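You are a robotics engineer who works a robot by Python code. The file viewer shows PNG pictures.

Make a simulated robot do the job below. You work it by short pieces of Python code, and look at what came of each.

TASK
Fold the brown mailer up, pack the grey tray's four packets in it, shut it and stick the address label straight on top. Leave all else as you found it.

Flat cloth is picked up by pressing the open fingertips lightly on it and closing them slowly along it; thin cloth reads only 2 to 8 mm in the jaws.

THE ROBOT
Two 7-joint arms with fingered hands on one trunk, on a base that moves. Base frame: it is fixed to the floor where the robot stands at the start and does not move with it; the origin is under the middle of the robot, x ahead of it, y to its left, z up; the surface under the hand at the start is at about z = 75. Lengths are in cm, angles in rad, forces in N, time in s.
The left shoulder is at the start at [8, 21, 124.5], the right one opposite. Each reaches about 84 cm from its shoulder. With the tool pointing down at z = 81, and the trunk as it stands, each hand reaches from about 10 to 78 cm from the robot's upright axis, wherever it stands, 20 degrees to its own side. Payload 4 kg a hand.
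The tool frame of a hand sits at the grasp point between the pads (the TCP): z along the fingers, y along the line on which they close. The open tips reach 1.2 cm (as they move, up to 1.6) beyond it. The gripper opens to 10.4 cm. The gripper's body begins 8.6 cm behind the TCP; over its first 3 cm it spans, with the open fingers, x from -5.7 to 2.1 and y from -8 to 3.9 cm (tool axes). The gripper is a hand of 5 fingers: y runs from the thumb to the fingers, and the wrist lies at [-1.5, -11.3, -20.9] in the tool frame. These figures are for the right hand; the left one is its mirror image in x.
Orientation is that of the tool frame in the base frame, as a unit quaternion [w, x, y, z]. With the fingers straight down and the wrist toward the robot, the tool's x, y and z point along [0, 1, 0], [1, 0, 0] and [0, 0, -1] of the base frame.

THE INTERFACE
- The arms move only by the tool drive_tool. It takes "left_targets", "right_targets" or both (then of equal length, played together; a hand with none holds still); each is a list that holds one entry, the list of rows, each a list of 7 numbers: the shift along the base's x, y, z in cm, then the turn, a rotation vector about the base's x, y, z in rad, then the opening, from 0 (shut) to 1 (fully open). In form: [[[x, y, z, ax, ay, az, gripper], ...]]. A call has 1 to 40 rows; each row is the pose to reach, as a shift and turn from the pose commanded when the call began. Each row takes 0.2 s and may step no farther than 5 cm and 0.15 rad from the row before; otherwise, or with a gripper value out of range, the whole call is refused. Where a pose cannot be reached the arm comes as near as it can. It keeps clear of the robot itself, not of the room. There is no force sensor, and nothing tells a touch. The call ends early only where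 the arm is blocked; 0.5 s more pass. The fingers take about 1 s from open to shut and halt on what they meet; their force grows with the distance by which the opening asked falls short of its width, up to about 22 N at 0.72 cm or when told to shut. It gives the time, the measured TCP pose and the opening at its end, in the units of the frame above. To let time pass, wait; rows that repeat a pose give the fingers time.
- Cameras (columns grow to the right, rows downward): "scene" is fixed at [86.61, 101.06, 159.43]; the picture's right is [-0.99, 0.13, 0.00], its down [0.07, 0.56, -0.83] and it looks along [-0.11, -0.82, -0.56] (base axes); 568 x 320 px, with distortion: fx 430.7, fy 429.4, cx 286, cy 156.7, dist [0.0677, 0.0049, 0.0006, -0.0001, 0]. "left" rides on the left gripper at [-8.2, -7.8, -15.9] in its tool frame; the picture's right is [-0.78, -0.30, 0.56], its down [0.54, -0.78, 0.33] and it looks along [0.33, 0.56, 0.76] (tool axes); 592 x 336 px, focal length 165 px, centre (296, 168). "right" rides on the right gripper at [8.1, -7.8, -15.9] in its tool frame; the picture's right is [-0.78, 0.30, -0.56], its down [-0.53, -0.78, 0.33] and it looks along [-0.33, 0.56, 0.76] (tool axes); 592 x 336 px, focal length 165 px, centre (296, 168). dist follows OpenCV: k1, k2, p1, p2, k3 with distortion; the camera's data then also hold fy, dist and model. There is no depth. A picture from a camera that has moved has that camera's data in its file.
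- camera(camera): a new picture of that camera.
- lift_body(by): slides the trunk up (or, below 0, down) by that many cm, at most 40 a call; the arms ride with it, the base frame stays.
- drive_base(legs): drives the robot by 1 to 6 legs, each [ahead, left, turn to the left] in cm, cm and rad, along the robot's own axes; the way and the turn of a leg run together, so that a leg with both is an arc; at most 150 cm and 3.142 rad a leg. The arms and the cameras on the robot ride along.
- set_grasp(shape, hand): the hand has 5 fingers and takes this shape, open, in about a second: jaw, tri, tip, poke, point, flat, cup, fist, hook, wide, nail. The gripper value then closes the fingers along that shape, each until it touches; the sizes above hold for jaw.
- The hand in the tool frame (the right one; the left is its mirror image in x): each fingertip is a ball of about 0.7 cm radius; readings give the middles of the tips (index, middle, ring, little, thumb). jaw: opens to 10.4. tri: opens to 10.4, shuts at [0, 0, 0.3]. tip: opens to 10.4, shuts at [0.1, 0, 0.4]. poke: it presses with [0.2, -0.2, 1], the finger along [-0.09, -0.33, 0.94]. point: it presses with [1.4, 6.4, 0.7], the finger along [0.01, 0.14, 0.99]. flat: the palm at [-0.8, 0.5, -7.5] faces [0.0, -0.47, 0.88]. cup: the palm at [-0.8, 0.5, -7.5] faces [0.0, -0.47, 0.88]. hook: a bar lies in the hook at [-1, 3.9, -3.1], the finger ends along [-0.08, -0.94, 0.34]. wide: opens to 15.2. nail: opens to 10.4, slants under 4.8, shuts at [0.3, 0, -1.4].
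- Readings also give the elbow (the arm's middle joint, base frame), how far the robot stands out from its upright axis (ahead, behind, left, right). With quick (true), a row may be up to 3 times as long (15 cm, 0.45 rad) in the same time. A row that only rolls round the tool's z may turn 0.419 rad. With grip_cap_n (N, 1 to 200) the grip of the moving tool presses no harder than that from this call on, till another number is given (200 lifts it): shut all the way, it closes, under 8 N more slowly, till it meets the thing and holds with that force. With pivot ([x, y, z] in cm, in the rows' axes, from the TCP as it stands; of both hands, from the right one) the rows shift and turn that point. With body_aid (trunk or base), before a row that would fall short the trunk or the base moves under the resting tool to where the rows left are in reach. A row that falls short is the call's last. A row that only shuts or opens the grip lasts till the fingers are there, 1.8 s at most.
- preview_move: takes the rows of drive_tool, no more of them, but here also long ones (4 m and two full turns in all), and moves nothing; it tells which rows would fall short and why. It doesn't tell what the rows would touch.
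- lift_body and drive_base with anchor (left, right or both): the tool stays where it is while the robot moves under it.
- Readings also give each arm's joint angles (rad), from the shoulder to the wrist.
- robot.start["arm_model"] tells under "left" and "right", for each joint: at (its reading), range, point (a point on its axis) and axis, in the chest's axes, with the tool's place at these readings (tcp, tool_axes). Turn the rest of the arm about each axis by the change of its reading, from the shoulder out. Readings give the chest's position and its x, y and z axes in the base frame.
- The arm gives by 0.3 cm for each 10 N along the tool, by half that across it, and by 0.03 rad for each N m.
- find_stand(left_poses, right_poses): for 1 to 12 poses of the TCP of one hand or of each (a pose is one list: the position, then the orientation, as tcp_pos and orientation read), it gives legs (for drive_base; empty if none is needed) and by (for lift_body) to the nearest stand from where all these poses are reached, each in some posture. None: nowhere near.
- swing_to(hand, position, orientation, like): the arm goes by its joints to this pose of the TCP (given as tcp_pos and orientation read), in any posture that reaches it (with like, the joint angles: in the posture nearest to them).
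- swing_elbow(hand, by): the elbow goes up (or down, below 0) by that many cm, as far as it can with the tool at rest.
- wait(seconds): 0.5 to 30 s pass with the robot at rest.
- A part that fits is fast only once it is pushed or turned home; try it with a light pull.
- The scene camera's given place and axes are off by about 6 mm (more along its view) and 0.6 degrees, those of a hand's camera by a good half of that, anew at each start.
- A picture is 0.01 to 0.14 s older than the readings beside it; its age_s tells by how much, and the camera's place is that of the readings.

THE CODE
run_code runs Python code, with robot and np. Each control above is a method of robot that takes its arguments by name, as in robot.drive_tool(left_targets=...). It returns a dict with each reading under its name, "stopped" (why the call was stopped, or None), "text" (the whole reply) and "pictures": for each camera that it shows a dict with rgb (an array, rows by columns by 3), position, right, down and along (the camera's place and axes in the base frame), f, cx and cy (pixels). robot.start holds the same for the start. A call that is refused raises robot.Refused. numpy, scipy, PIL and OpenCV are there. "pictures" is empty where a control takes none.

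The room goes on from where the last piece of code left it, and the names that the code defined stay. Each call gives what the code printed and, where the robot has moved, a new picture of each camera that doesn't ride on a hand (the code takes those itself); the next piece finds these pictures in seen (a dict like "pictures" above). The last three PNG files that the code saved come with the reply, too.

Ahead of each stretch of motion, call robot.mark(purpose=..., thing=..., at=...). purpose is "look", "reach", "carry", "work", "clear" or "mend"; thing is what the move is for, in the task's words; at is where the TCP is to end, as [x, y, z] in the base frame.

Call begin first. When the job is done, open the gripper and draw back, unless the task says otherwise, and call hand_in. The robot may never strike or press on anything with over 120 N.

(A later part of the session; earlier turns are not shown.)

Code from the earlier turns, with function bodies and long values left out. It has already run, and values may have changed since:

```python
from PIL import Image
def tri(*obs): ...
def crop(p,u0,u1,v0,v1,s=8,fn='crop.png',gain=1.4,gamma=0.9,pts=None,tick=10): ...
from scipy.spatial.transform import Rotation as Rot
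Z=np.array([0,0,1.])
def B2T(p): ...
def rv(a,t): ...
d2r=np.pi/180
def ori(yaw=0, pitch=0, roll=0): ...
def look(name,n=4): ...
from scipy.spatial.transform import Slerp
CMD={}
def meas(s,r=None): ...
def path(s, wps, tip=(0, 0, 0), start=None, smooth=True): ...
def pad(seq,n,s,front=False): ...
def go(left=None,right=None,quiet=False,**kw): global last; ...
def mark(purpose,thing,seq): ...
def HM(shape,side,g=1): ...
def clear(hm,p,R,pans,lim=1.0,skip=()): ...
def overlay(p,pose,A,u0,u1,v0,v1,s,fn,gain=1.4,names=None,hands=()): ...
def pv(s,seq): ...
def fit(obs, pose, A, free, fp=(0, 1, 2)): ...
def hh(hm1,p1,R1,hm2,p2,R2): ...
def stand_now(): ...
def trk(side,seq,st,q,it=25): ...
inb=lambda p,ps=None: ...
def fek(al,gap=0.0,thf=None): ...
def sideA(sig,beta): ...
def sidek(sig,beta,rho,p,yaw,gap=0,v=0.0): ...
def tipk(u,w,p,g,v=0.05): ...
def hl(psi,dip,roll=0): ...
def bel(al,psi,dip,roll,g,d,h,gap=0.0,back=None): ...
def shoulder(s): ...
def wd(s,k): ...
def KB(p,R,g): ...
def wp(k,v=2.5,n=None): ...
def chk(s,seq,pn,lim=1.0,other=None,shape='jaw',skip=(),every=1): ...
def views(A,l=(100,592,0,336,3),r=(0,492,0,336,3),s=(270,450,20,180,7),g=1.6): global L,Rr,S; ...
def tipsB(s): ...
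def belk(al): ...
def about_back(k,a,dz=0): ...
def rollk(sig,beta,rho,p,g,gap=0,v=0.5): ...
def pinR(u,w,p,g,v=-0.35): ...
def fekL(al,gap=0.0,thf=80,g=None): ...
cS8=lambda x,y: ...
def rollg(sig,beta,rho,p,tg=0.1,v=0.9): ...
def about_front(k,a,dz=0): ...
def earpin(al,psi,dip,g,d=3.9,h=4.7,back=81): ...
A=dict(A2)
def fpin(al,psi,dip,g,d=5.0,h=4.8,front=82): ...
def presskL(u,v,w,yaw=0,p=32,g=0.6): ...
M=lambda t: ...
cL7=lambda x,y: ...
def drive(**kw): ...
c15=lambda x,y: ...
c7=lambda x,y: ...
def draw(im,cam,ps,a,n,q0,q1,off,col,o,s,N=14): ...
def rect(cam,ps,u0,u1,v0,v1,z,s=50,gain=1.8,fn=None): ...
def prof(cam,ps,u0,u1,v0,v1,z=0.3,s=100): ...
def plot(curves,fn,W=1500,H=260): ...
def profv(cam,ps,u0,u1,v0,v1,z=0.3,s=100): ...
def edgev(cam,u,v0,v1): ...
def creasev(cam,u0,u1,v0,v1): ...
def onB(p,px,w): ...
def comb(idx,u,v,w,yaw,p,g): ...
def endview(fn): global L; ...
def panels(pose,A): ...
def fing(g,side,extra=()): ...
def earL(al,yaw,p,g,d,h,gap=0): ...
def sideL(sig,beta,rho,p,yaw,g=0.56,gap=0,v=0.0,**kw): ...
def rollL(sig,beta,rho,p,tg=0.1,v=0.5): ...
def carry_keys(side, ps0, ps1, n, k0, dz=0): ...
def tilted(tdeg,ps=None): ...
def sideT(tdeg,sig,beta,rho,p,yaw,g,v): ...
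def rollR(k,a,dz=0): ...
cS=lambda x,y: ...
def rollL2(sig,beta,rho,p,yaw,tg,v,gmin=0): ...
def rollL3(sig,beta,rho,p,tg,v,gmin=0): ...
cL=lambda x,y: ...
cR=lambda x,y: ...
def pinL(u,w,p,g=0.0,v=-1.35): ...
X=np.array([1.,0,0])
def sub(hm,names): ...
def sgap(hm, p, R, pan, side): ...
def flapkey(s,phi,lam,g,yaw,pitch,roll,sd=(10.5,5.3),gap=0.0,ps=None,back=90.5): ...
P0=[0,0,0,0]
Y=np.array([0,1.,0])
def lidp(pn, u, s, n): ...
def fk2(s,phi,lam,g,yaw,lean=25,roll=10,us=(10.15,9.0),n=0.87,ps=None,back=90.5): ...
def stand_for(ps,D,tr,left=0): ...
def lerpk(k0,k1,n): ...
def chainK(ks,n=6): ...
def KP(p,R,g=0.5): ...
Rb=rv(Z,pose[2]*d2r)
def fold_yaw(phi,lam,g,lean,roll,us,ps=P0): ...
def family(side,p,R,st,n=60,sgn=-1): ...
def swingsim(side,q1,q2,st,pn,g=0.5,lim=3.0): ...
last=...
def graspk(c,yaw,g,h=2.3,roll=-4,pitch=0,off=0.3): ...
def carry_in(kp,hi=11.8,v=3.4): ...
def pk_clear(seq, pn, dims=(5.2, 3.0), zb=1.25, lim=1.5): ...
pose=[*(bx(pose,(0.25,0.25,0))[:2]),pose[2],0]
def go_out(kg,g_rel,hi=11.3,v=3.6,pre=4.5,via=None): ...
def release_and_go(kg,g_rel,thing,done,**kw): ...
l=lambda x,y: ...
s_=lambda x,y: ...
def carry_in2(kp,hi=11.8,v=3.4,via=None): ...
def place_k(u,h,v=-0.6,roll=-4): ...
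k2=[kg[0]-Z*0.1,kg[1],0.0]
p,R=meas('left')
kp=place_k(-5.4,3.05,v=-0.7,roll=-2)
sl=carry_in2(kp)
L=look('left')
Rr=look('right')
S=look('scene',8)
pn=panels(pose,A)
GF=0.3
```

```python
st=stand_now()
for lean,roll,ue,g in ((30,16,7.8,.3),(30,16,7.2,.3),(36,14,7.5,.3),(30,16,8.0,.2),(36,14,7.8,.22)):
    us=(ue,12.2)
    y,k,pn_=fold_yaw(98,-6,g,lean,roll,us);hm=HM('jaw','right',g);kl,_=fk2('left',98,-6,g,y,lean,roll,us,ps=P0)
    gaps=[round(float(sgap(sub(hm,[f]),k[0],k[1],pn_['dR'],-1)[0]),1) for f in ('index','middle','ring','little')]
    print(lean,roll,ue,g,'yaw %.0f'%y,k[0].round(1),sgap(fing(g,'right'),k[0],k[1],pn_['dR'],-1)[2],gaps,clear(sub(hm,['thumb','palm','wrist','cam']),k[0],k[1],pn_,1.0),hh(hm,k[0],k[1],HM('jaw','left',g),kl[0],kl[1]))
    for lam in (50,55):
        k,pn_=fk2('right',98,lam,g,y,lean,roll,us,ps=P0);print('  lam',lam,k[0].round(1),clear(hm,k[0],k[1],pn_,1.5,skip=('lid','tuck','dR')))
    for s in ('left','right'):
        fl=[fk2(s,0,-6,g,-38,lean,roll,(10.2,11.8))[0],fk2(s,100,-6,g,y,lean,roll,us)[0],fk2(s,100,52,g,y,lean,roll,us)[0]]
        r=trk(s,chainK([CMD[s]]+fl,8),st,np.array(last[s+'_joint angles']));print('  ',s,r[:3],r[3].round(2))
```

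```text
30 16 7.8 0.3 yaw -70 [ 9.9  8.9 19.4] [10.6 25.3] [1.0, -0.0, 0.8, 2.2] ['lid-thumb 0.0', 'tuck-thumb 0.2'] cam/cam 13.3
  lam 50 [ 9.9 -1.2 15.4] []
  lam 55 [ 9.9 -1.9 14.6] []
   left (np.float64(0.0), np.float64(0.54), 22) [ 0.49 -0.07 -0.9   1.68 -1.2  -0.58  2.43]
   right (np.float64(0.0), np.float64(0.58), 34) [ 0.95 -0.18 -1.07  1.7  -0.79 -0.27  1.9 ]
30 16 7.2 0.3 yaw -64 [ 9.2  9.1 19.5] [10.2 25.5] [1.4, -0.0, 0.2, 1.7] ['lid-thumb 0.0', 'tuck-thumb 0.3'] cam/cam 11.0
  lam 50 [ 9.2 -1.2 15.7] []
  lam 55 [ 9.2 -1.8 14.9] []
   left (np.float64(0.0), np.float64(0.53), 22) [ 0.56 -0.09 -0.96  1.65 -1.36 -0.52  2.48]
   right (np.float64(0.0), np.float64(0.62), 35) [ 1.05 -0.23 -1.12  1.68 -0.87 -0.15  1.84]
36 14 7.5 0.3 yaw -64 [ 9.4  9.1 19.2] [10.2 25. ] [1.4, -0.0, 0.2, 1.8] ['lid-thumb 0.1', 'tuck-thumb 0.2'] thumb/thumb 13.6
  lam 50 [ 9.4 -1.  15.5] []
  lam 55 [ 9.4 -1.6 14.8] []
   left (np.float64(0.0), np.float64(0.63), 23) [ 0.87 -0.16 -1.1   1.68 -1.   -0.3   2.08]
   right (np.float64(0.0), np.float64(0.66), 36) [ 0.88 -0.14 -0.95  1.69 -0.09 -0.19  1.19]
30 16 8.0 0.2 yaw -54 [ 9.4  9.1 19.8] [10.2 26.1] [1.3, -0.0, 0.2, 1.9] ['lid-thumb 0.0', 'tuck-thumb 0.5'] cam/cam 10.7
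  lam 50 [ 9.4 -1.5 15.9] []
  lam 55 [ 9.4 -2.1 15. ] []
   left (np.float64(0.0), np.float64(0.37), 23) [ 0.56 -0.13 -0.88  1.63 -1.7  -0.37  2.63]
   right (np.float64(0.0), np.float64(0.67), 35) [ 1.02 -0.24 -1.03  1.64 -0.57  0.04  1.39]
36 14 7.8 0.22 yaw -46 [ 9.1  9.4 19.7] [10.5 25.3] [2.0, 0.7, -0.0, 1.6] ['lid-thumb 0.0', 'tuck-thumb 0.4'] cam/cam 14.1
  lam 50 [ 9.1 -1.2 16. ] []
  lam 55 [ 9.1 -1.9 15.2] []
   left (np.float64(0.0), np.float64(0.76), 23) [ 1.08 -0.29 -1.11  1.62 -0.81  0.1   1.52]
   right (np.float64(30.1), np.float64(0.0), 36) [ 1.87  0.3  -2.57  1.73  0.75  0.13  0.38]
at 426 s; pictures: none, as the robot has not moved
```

```python
def fold_u(phi,lam,g,y,lean,roll,s=12.0,ps=P0):
    for u in np.arange(14,4,-0.05):
        k,pn_=fk2('right',phi,lam,g,y,lean,roll,(u,s),ps=ps)
        if sgap(fing(g,'right'),k[0],k[1],pn_['dR'],-1)[0]<0: return u,k,pn_
for lean,roll,y,g in ((26,17,-100,.3),(26,17,-108,.3),(32,15,-100,.3),(32,15,-108,.3),(26,17,-105,.2),(20,17,-105,.2)):
    u,k,pn_=fold_u(98,-6,g,y,lean,roll);us=(u,12.0);hm=HM('jaw','right',g);kl,_=fk2('left',98,-6,g,y,lean,roll,us,ps=P0)
    gaps=[round(float(sgap(sub(hm,[f]),k[0],k[1],pn_['dR'],-1)[0]),1) for f in ('index','middle','ring','little')]
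    print(lean,roll,y,g,'u %.1f'%u,k[0].round(1),sgap(fing(g,'right'),k[0],k[1],pn_['dR'],-1)[2],gaps,clear(sub(hm,['thumb','palm','wrist','cam']),k[0],k[1],pn_,1.0),hh(hm,k[0],k[1],HM('jaw','left',g),kl[0],kl[1]))
    for lam in (50,55):
        k,pn_=fk2('right',98,lam,g,y,lean,roll,us,ps=P0);print('  lam',lam,k[0].round(1),clear(hm,k[0],k[1],pn_,1.5,skip=('lid','tuck','dR','iR','eFR')))
    o=[]
    for s in ('left','right'):
        fl=[fk2(s,0,-6,g,-38,lean,roll,(10.2,11.8))[0],fk2(s,100,-6,g,y,lean,roll,us)[0],fk2(s,100,52,g,y,lean,roll,us)[0]]
        r=trk(s,chainK([CMD[s]]+fl,8),st,np.array(last[s+'_joint angles']));o.append((float(r[0]),float(r[1])))
    print('  ',o)
```

```text
26 17 -100 0.3 u 7.7 [10.   7.7 19.1] [13.  24.8] [0.0, -0.0, 0.2, 0.9] ['lid-thumb 0.1', 'tuck-thumb 0.1'] wrist/wrist 8.8
  lam 50 [10.  -1.7 14.2] ['sR-little 1.5', 'tR-little 1.5']
  lam 55 [10.  -2.2 13.4] ['sR-little 0.5', 'tR-little 0.5']
   [(0.0, 0.28), (0.0, 0.38)]
26 17 -108 0.3 u 7.9 [10.   7.3 19. ] [13.6 24.8] [0.2, -0.0, -0.0, 0.5] ['lid-thumb 0.1', 'tuck-thumb 0.1', 'dR-thumb 0.9'] wrist/wrist 9.2
  lam 50 [10.  -1.8 14. ] ['sR-little 1.1', 'tR-little 1.1']
  lam 55 [10.  -2.3 13.1] ['front-little 1.3', 'sR-little 0.0', 'tR-little 0.0']
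   [(0.0, 0.24), (0.0, 0.34)]
32 15 -100 0.3 u 7.9 [10.1  7.7 18.9] [13.  24.5] [-0.0, -0.0, 0.2, 1.1] ['lid-thumb 0.0', 'tuck-thumb -0.0', 'dR-thumb 0.6'] wrist/wrist 14.0
  lam 50 [10.1 -1.5 14.1] ['sR-little 1.3', 'tR-little 1.3']
  lam 55 [10.1 -2.  13.3] ['sR-little 0.4', 'tR-little 0.4']
   [(0.0, 0.37), (0.0, 0.45)]
32 15 -108 0.3 u 8.1 [10.2  7.4 18.8] [13.6 24.5] [0.2, -0.0, 0.1, 0.7] ['lid-thumb -0.0', 'tuck-thumb -0.1', 'dR-thumb 0.4'] wrist/wrist 14.5
  lam 50 [10.2 -1.7 13.9] ['sR-little 1.0', 'tR-little 1.0']
  lam 55 [10.2 -2.1 13. ] ['sR-little -0.0', 'tR-little -0.0']
   [(0.0, 0.33), (0.0, 0.4)]
26 17 -105 0.2 u 8.7 [10.5  7.6 19.3] [13.3 25.3] [0.1, -0.0, 0.1, 0.7] ['lid-thumb 0.1', 'tuck-thumb 0.1', 'dR-thumb 0.4'] wrist/wrist 9.9
  lam 50 [10.5 -1.9 14.3] []
  lam 55 [10.5 -2.4 13.4] ['sR-little 0.5', 'tR-little 0.5']
   [(0.0, 0.26), (0.0, 0.35)]
20 17 -105 0.2 u 8.6 [10.4  7.5 19.5] [13.4 25.6] [0.2, -0.0, 0.0, 0.5] ['lid-thumb 0.1', 'tuck-thumb 0.1', 'dR-thumb 0.8'] wrist/wrist 4.8
  lam 50 [10.4 -2.1 14.4] []
  lam 55 [10.4 -2.6 13.5] ['front-little 1.4', 'sR-little 0.6', 'tR-little 0.6']
   [(0.0, 0.18), (0.0, 0.27)]
at 426 s; pictures: none, as the robot has not moved
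```

```python
LEAN,ROLL,GF,SF=28,17,0.27,12.0
def pre_flap(s,ps=None,lam=-6):
    k,_=fk2(s,0,lam,0.6,-33,LEAN,ROLL,(10.0,SF+0.5),n=2.0,ps=ps);return k
def mir(sg,p,R,g): # box-frame key given for the right hand
    M=np.diag([sg,1,1.]);return KB(M@np.array(p,float),M@R@np.diag([sg,1,1.]),g)
Rf=lambda yaw,lean,roll:rv(X,roll*d2r)@rv(Y,lean*d2r)@ori(yaw,0)
pn=panels(pose,A)
kpr=pre_flap('right');kpl=pre_flap('left');print(inb(kpr[0]),inb(kpl[0]))
wr=[wp(mir(1,(20.3,4,19.8),Rf(0,20,7),0.6),2.0),wp(mir(1,(18.3,9.0,21.3),Rf(-28,27,10),0.65),2.0),wp(kpr,1.7)]
sr=path('right',wr)
p0=CMD['left'][0];R0=CMD['left'][1]
wl=[wp([p0+Z*4.5,R0,0.62],2.2),wp([p0*[1,1,0]+Z*11.5+Rb@[-1.5,-0.6,0],R0,0.62],2.8),wp(mir(-1,(15,-0.5,17),Rf(-10,14,5),0.62),3.2),wp(mir(-1,(19,5,20.3),Rf(-22,24,9),0.65),2.6),wp(mir(-1,(17.8,9.1,21.3),Rf(-28,27,10),0.65),2.0),wp(kpl,1.7)]
sl=path('left',wl,start=[p0,R0,0.62]);print(len(sl),len(sr))
n=len(sl);sr=path('right',[wp(wr[0][:3],2.0,n-7),wr[1],wr[2]]);print(len(sr))
sr=pad(sr,n,'right',front=True) if len(sr)<n else sr;sl=pad(sl,len(sr),'left',front=True)
for i,(a,b) in enumerate(zip(sl,sr)):
    ha,hb=HM('jaw','left',a[2]),HM('jaw','right',b[2])
    print(i,inb(a[0]).round(1),clear(ha,a[0],a[1],pn,1.2),'|',inb(b[0]).round(1),clear(hb,b[0],b[1],pn,1.2),hh(ha,a[0],a[1],hb,b[0],b[1]))
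print(pv('left',sl),pv('right',sr))
```

```text
[11.99775306 10.22810907 20.37170245] [-11.99775306  10.22810907  20.37170245]
16 14
17
0 [-5.4 -0.7  3. ] ['eBL-little 0.9', 'sL-little 1.0', 'tL-little 0.3', 'iL-little 0.3'] | [21.  -2.4 17.2] [] cam/index 14.9
1 [-5.4 -0.7  5. ] ['eBL-little 1.1', 'tL-little 0.7', 'iL-little 0.7'] | [21.1 -1.9 17.5] [] cam/index 15.8
2 [-5.4 -0.7  7.2] ['tL-little 1.0', 'iL-little 1.0'] | [21.2 -1.4 17.8] [] cam/index 16.7
3 [-6.  -1.   9.7] [] | [21.2 -0.7 18.1] [] cam/cam 17.1
4 [-7.3 -1.4 12. ] [] | [21.1  0.1 18.4] [] cam/cam 17.1
5 [-9.8 -1.4 13.9] [] | [21.   0.9 18.7] [] cam/cam 19.1
6 [-12.8  -1.1  15.6] [] | [20.8  1.8 19. ] [] cam/cam 22.0
7 [-15.1  -0.5  17.1] [] | [20.6  2.7 19.3] [] cam/cam 24.2
8 [-16.7   1.   18.3] [] | [20.4  3.7 19.7] ['dR-index 1.1'] cam/cam 25.8
9 [-18.1   3.   19.5] ['dL-index 1.0'] | [20.1  4.8 20.1] ['dR-index 1.1'] cam/cam 27.3
10 [-19.    5.   20.3] ['dL-index 1.1'] | [19.6  6.3 20.6] [] cam/cam 28.3
11 [-18.9   7.1  20.9] [] | [18.9  7.8 21.1] [] cam/cam 27.8
12 [-18.1   8.9  21.3] [] | [18.3  9.  21.3] [] cam/cam 26.8
13 [-17.    9.3  21.3] [] | [17.4  9.7 21.3] [] cam/cam 24.9
14 [-15.6   9.6  21.2] [] | [16.  10.1 21.1] [] cam/cam 22.0
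15 [-13.9   9.9  20.9] [] | [14.1 10.3 20.8] [] cam/cam 18.6
16 [-12.   10.2  20.4] ['lid-thumb 1.2'] | [12.  10.2 20.4] ['lid-thumb 1.2'] cam/cam 14.7
every row is in reach every row is in reach
at 426 s; pictures: scene
```

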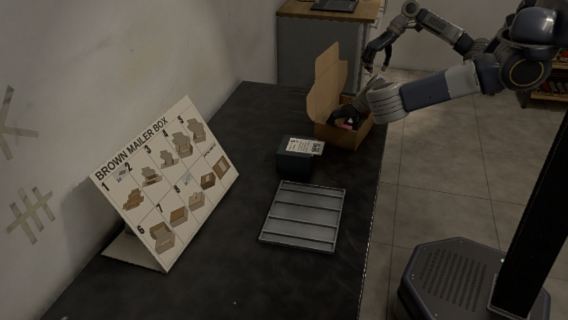

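```python
def fitlen(s,mk,n,start=None):
    # resample a path to exactly n rows
    q=[list(start or CMD[s])]+mk;t=np.linspace(0,len(q)-1,n+1)[1:];sl_=Slerp(np.arange(len(q)),Rot.from_matrix([k[1] for k in q]))
    P=np.array([k[0] for k in q]);G_=[k[2] for k in q]
    return [[np.array([np.interp(x,np.arange(len(q)),P[:,i]) for i in range(3)]),sl_(x).as_matrix(),float(np.interp(x,np.arange(len(q)),G_))] for x in t]
wr=[wp(mir(1,(20.9,4,19.8),Rf(0,20,7),0.6),2.0),wp(mir(1,(18.5,9.0,21.3),Rf(-28,27,10),0.65),2.0),wp(kpr,1.7)]
wl[3]=wp(mir(-1,(19.7,4.6,20.3),Rf(-22,24,9),0.65),2.6);wl[4]=wp(mir(-1,(18.2,9.1,21.3),Rf(-28,27,10),0.65),2.0)
sl=path('left',wl,start=[p0,R0,0.62]);sr=fitlen('right',path('right',wr),len(sl))
sl=[[p0,R0,0.62]]+sl;sr=[list(CMD['right'])]+sr
print(len(sl),[(i,c) for i,(a,b) in enumerate(zip(sl,sr)) for c in [clear(HM('jaw','left',a[2]),a[0],a[1],pn,1.1)+clear(HM('jaw','right',b[2]),b[0],b[1],pn,1.1)] if c],pv('left',sl),pv('right',sr))
mark('reach','brown mailer: dust flaps',sr)
go(sl,sr,grip_cap_n=200)
for s in ('left','right'): print(tipsB(s))
views(A,l=(100,500,0,336,3),r=(100,500,0,336,3),s=(270,420,10,170,7))
```

```text
17 [(0, ['eBL-little 0.9', 'sL-little 1.1', 'tL-little 0.4', 'iL-little 0.4']), (1, ['tL-little 0.7', 'iL-little 0.7']), (2, ['tL-little 1.1', 'iL-little 1.1'])] every row is in reach every row is in reach
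stopped: None t 430.3
left [-15.13  15.31  20.34] y [-0.26  0.96 -0.09] z [ 0.49  0.05 -0.87] w 6.37 q [ 0.55  1.34 -1.48  1.32  0.83 -1.04  1.62] elb [-50. -11.  38.]
right [ 8.63  9.73 20.57] y [ 0.67  0.73 -0.09] z [-0.42  0.27 -0.87] w 6.34 q [ 0.35  0.92 -0.68  1.26  0.44 -1.28  1.03] elb [ 14. -32.  25.]
left err [-0.04  0.01 -0.03] 0.005 tips [[-0.6, 3.82, 0.42], [1.15, 3.83, 0.41], [2.64, 3.92, 0.0], [4.27, 4.12, -1.17], [0.05, -3.89, 0.3]]
right err [ 0.36 -0.04  0.2 ] 0.006 tips [[0.53, 3.87, 0.39], [-1.13, 3.95, 0.38], [-2.71, 3.96, -0.03], [-4.2, 4.08, -1.27], [0.03, -4.04, 0.31]]
[[-13.22  13.91  19.92]
 [-14.53  13.12  19.07]
 [-15.88  12.45  18.7 ]
 [-17.73  11.69  18.9 ]
 [-10.08   6.86  20.41]]
[[13.66 13.95 20.13]
 [14.93 13.25 19.33]
 [16.3  12.46 18.91]
 [18.04 11.66 19.25]
 [10.23  6.83 20.69]]
at 430 s; pictures: scene, a.png, b.png, c.png
```

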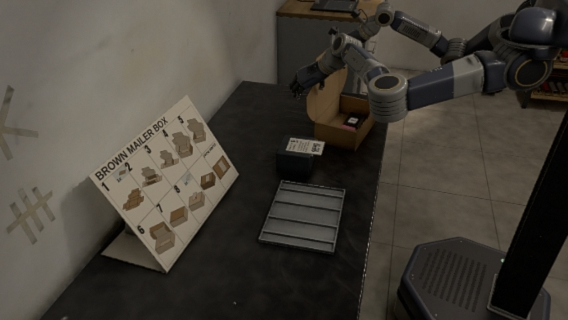

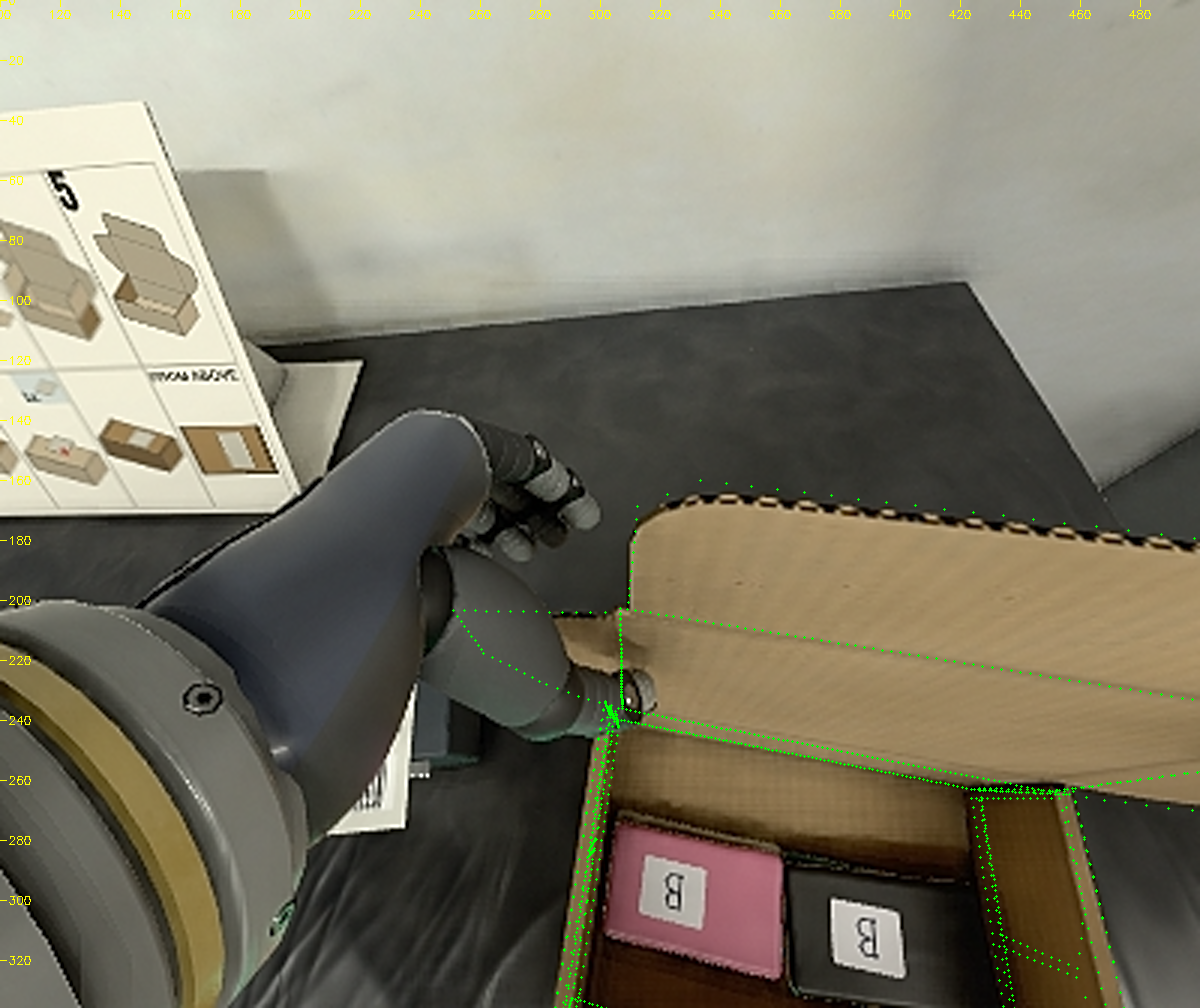

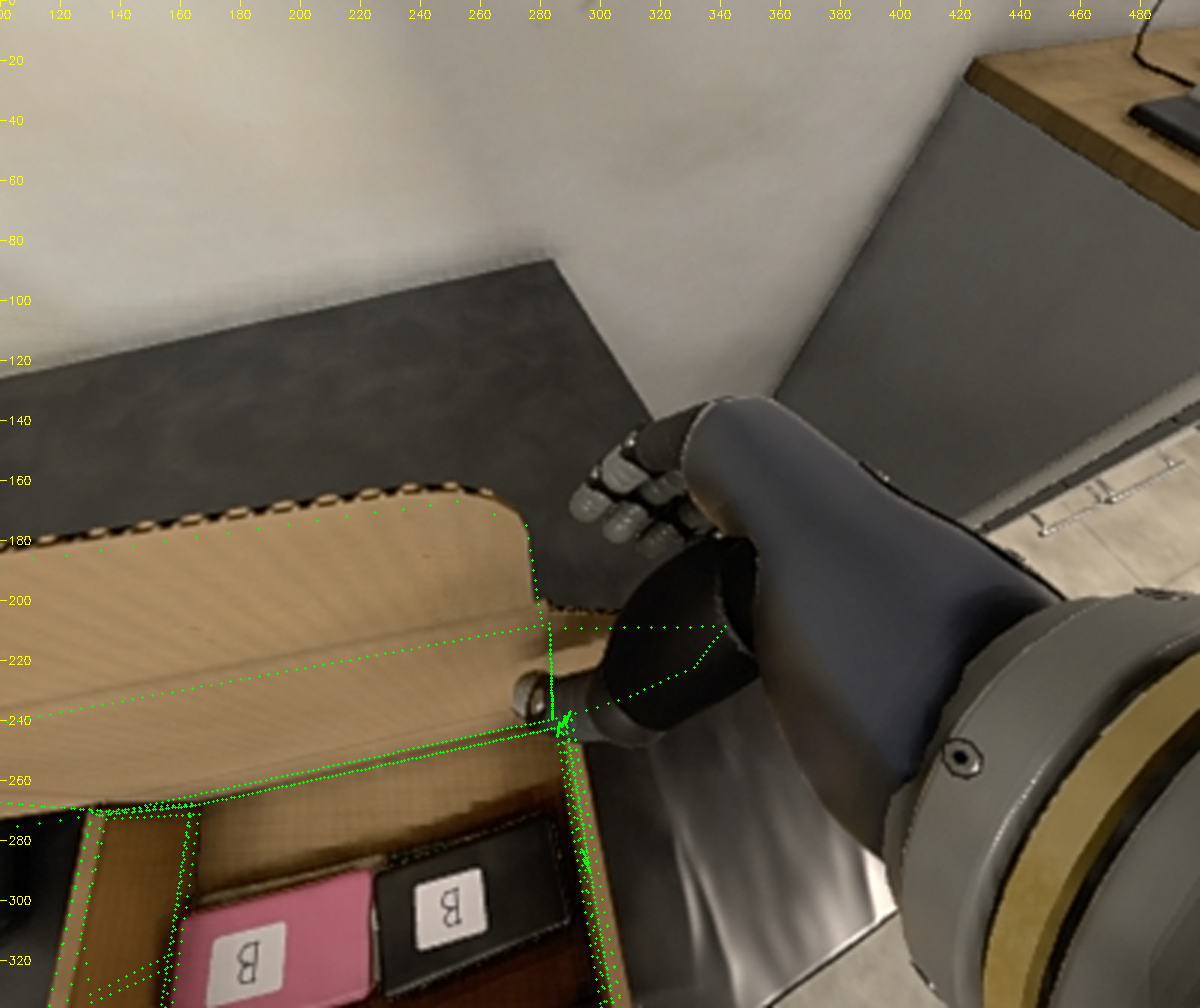

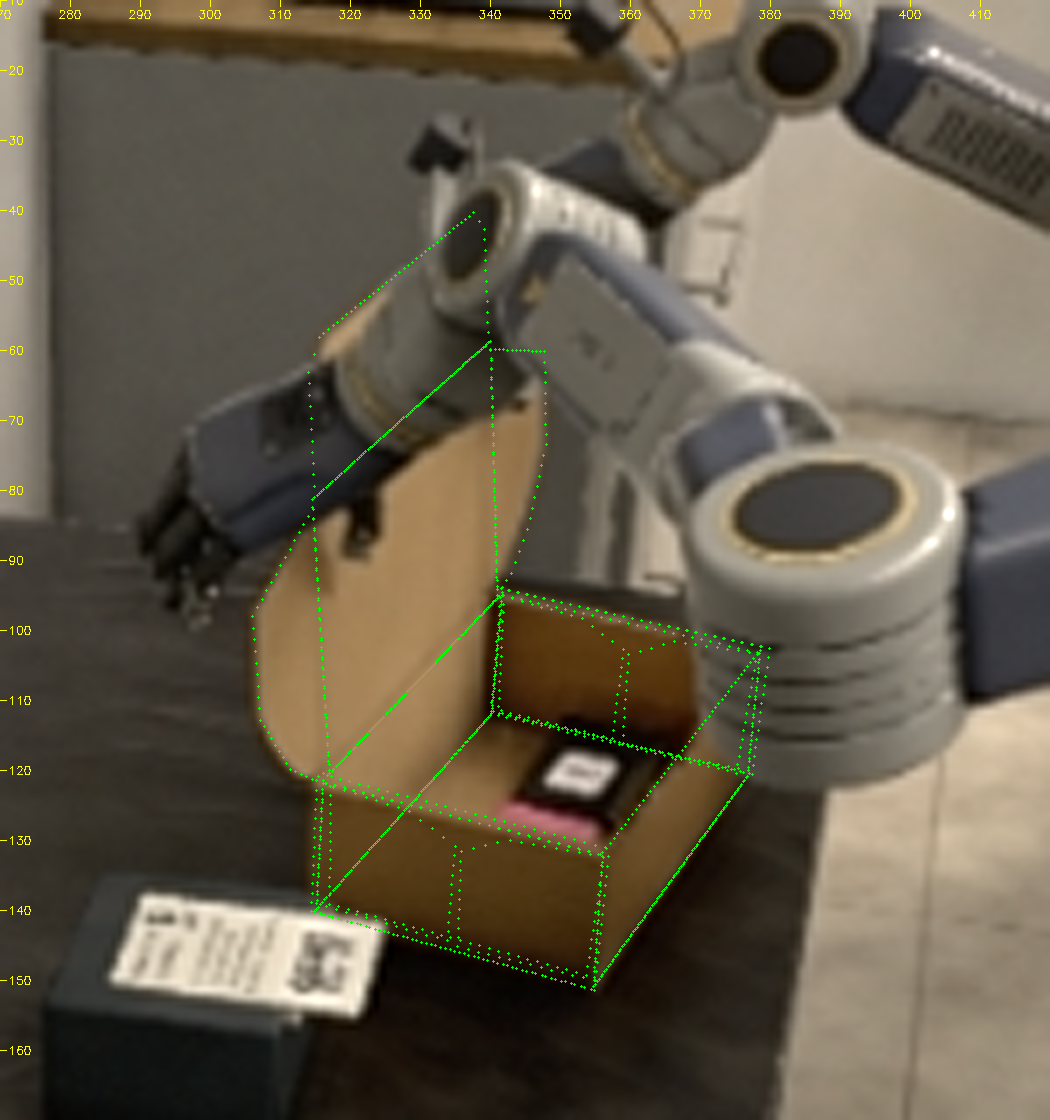

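```python
L_f0,R_f0=L,Rr
a=crop(L,285,345,185,265,9,None,gain=1.5);b=crop(Rr,255,315,185,265,9,None,gain=1.5);Image.fromarray(np.hstack([a,b])).save('a.png')
a=crop(L,410,480,245,336,8,None,gain=1.8);b=crop(Rr,110,180,245,336,8,None,gain=1.8);Image.fromarray(np.hstack([a,b])).save('b.png')
a=crop(L,480,592,150,280,6,None,gain=1.5);b=crop(Rr,0,112,150,280,6,None,gain=1.5);Image.fromarray(np.hstack([a,b])).save('c.png')
```

```text
at 430 s; pictures: a.png, b.png, c.png
```

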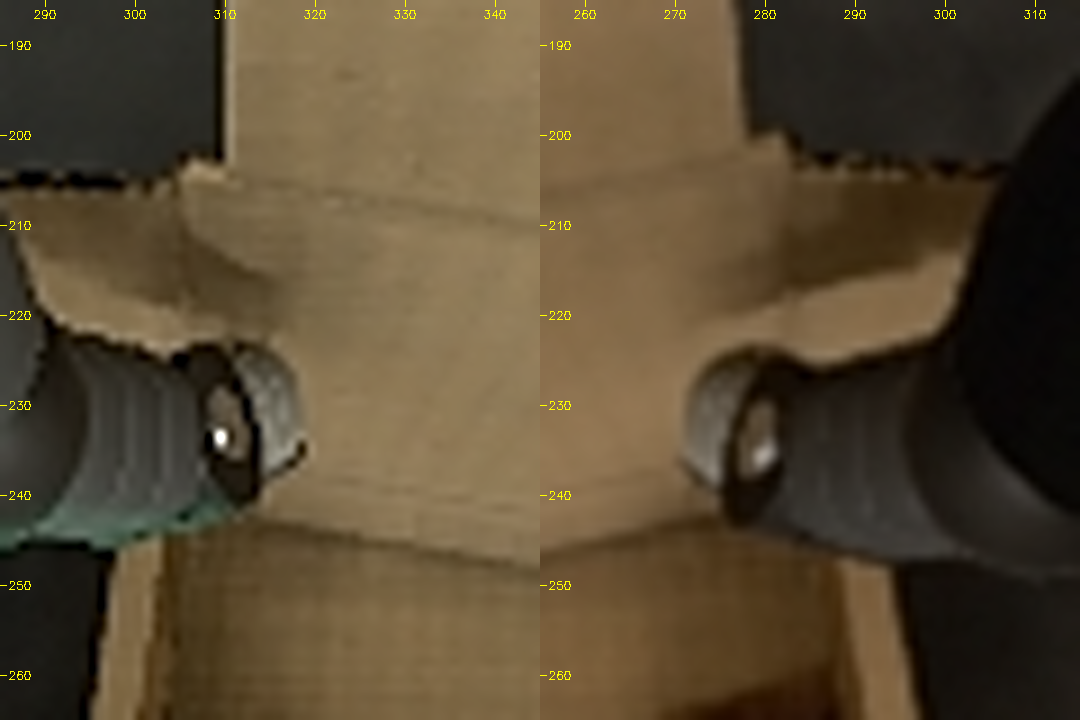

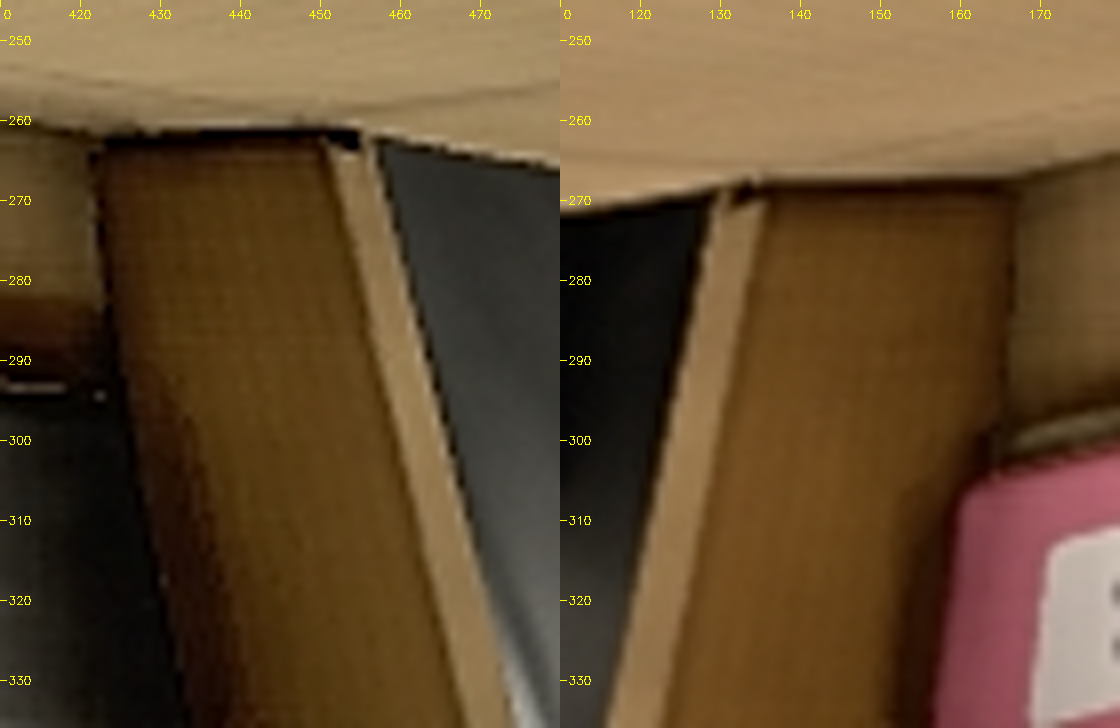

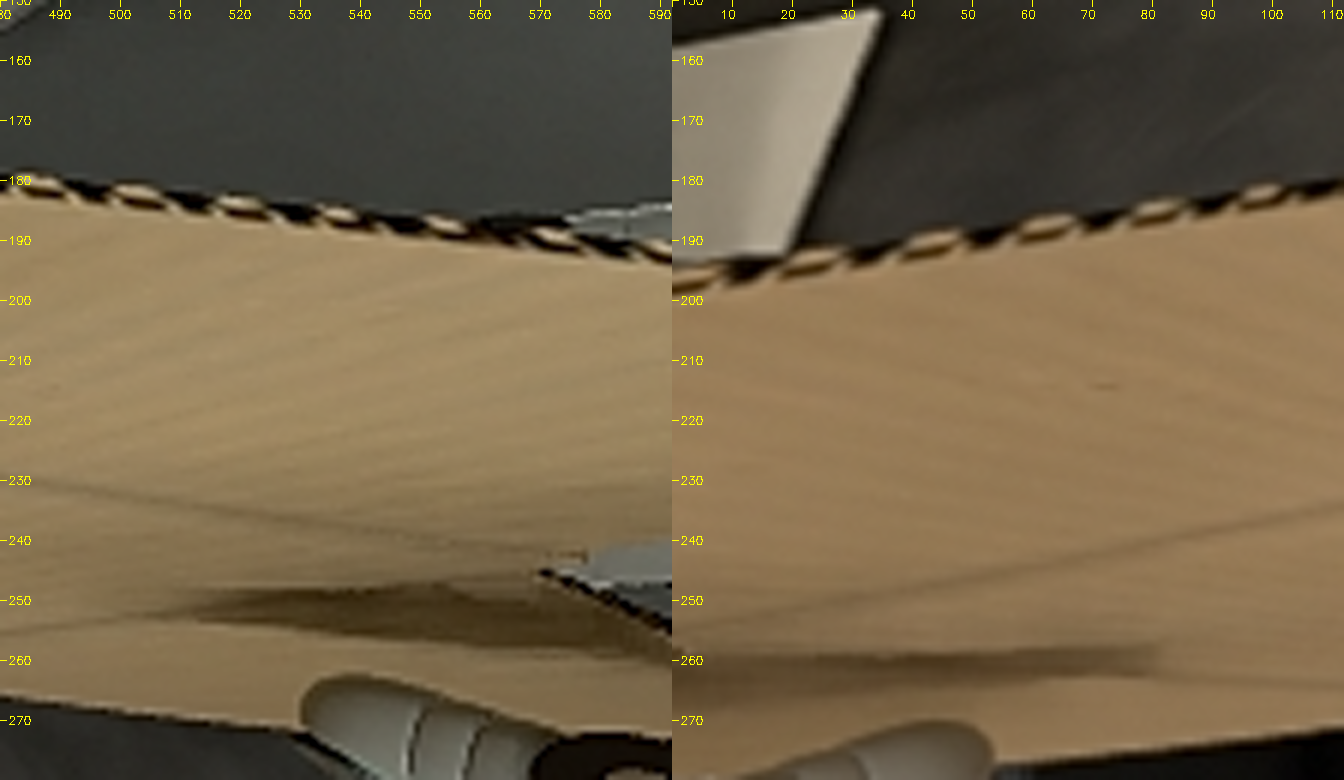

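```python
obs=[(L,'lid',(-11.05,30.15),(305.5,203.0)),(Rr,'lid',(11.05,30.15),(281.7,200.2)),(L,'lid',(11.05,30.15),(577.5,242.5)),
(L,'tR',(20.75,7.3),(451.3,262.5)),(Rr,'tL',(-20.75,7.3),(135.7,270)),(L,'base',(11.25,7.45),(422.5,263)),(Rr,'base',(-11.25,7.45),(166.5,269))]
pz,Az=fit(obs,pose,A,['lid'],fp=(0,1,2));print(np.round(pose,2))
print(inb(B2T(tri((L,577.5,242.5),(Rr,281.7,200.2))[0])).round(2),inb(panels(pose,A)['lid'][0]@[11.05,30.15,0]+panels(pose,A)['lid'][1]).round(2))
overlay(L,pz,Az,250,592,150,336,3.5,'a.png',1.5);overlay(Rr,pz,Az,0,342,150,336,3.5,'b.png',1.5);overlay(S,pz,Az,290,400,30,160,8,'c.png',1.8)
```

```text
pose [ -5.61   2.81 -12.41   0.  ] {'lid': np.float64(-6.4)} res [ 1.  -1.   0.4  3.7 -0.5 -1.5 -0.   0.1  0.9  2.2 -1.  -2.   1.8 -0.7]
[ -5.76   2.58 -13.32   0.  ]
[11.02  9.62 22.66] [11.05  9.08 22.62]
at 430 s; pictures: a.png, b.png, c.png
```

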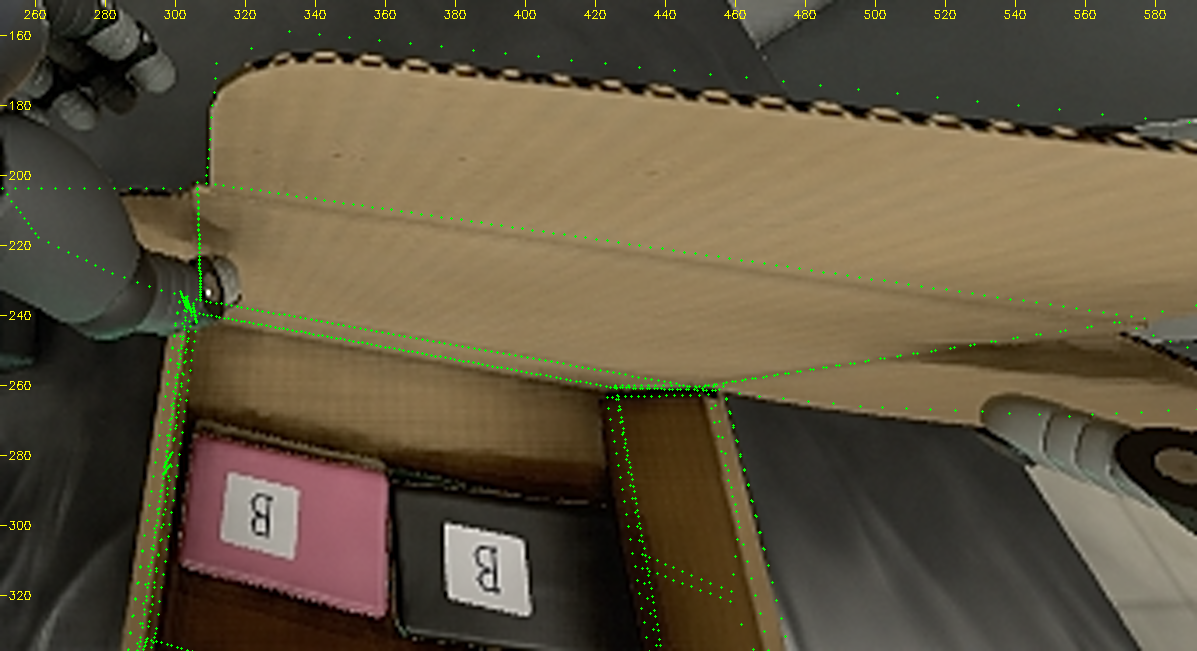

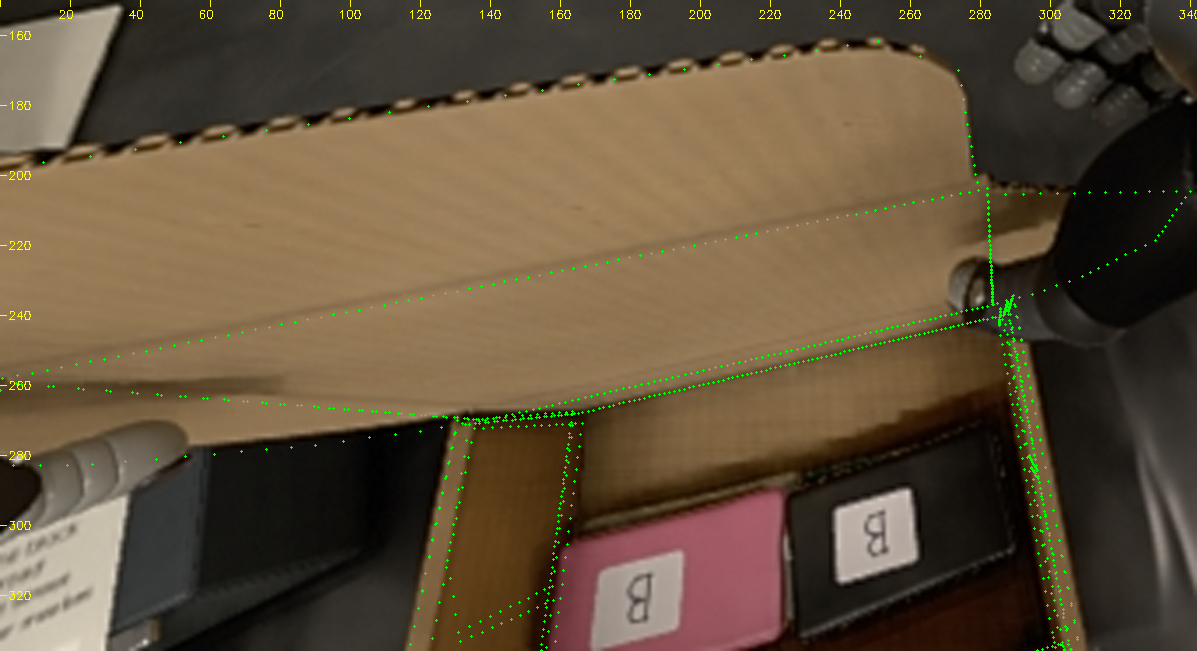

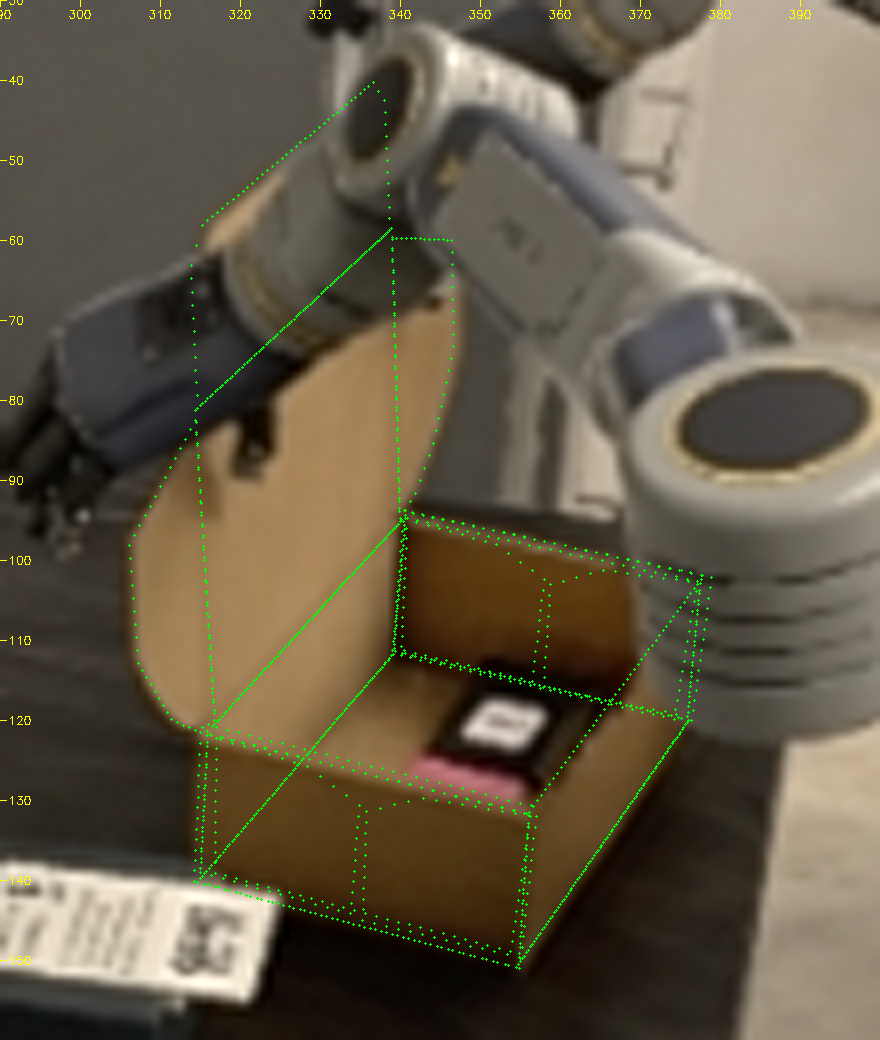

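```python
pose=[-5.63,2.78,-12.5,0];Rb=rv(Z,pose[2]*d2r);A.update(lid=-6.4,dR=2,dL=1)
OFF={'right':np.array([0.33,-0.03,0.2]),'left':np.array([0.03,0.03,-0.05])}
def comp(s,k): return [k[0]-OFF[s],k[1],k[2]]
FK=[]
for phi in (2,20,40,60):
    us=(10.1-1.3*phi/60,SF);y,k,pn_=fold_yaw(phi,-6,GF,LEAN,ROLL,us);FK.append((phi,y,us[0]))
for phi,y in ((80,-97),(92,-104),(103,-110)):
    u,k,pn_=fold_u(phi,-6,GF,y,LEAN,ROLL,SF);FK.append((phi,y,u))
for phi,y,u in FK:
    k,pn_=fk2('right',phi,-6,GF,y,LEAN,ROLL,(u,SF),ps=P0);hm=HM('jaw','right',GF);kl,_=fk2('left',phi,-6,GF,y,LEAN,ROLL,(u,SF),ps=P0)
    gaps=[round(float(sgap(sub(hm,[f]),k[0],k[1],pn_['dR'],-1)[0]),1) for f in ('index','middle','ring','little')]
    print(phi,y,round(u,2),k[0].round(1),sgap(fing(GF,'right'),k[0],k[1],pn_['dR'],-1)[2],gaps,clear(sub(hm,['thumb','palm','wrist','cam']),k[0],k[1],pn_,1.0),hh(hm,k[0],k[1],HM('jaw','left',GF),kl[0],kl[1]))
SQ={}
for s in ('left','right'):
    ks=[comp(s,fk2(s,phi,-6,GF,y,LEAN,ROLL,(u,SF))[0]) for phi,y,u in FK]
    SQ[s]=path(s,[wp(ks[0],1.0,3)]+[wp(k,1.0,2.6 if i<3 else 1.8) for i,k in enumerate(ks[1:])]);print(len(SQ[s]),pv(s,SQ[s]))
```

```text
2 -35.5 10.06 [11.3  9.8 19.9] [16.1 26.4] [2.3, 1.6, 0.9, -0.0] ['lid-thumb 0.0', 'tuck-thumb 0.6', 'dR-thumb 0.5'] cam/cam 13.1
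20 -50.5 9.67 [11.3  9.4 19.6] [15.9 25.9] [2.0, 1.3, 0.7, -0.0] ['lid-thumb 0.1', 'tuck-thumb 0.5', 'dR-thumb 0.6'] cam/cam 12.9
40 -65.0 9.23 [11.1  9.  19.4] [15.7 25.5] [1.5, 0.8, 0.4, -0.0] ['lid-thumb 0.1', 'tuck-thumb 0.4', 'dR-thumb 0.7'] cam/cam 13.7
60 -79.0 8.8 [10.8  8.5 19.2] [15.8 25.4] [0.9, 0.3, 0.0, -0.0] ['lid-thumb 0.0', 'tuck-thumb 0.3', 'dR-thumb 0.8'] wrist/wrist 13.2
80 -97 8.8 [10.9  7.8 19.1] [14.7 24.8] [0.6, 0.2, -0.0, 0.2] ['lid-thumb 0.1', 'tuck-thumb 0.1', 'dR-thumb 0.4'] wrist/wrist 12.2
92 -104 8.4 [10.4  7.5 19.1] [15.  24.9] [0.3, -0.0, -0.0, 0.4] ['lid-thumb 0.1', 'tuck-thumb 0.1', 'dR-thumb 0.6'] wrist/wrist 11.5
103 -110 8.1 [10.1  7.3 19. ] [13.7 24.8] [0.1, -0.0, 0.1, 0.8] ['lid-thumb 0.1', 'tuck-thumb 0.1', 'dR-thumb 0.6'] wrist/wrist 11.1
17 every row is in reach
17 every row is in reach
at 430 s; pictures: scene
```

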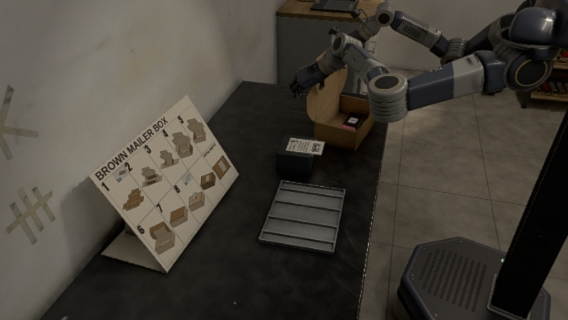

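```python
mark('work','brown mailer: fold the dust flaps in',SQ['right'])
go(SQ['left'][:9],SQ['right'][:9])
for s in ('left','right'): print(tipsB(s))
A.update(dR=44,dL=44)
views(A,l=(200,592,100,336,3),r=(0,392,100,336,3),s=(280,400,20,160,7))
```

```text
stopped: None t 432.6
left [-14.92  13.93  19.53] y [-0.71  0.61 -0.36] z [ 0.49  0.06 -0.87] w 2.69 q [ 0.34  1.37 -1.38  1.13  0.92 -1.45  2.07] elb [-44. -10.  39.]
right [ 7.26  9.2  19.4 ] y [ 0.9   0.25 -0.35] z [-0.41  0.27 -0.87] w 2.35 q [ 0.15  1.04 -0.62  1.08  0.3  -1.61  1.6 ] elb [ 11. -28.  29.]
left err [-0.38  0.14  0.13] 0.007 tips [[-0.67, 1.68, 0.28], [1.06, 1.8, 0.25], [2.76, 1.65, -0.06], [4.24, 2.59, -1.15], [0.28, -2.17, 0.16]]
right err [0.51 0.14 0.25] 0.01 tips [[0.58, 1.75, 0.31], [-1.11, 1.93, 0.41], [-2.7, 2.07, 0.03], [-4.14, 2.59, -1.22], [-0.13, -1.5, 0.19]]
[[-12.51  10.26  18.92]
 [-13.19   8.79  18.31]
 [-13.77   7.18  18.05]
 [-15.54   6.11  18.15]
 [ -9.72   7.69  20.07]]
[[12.31 10.39 18.71]
 [12.95  8.99 17.98]
 [13.75  7.59 17.71]
 [15.22  6.33 18.11]
 [ 9.91  8.32 19.72]]
at 433 s; pictures: scene, a.png, b.png, c.png
```

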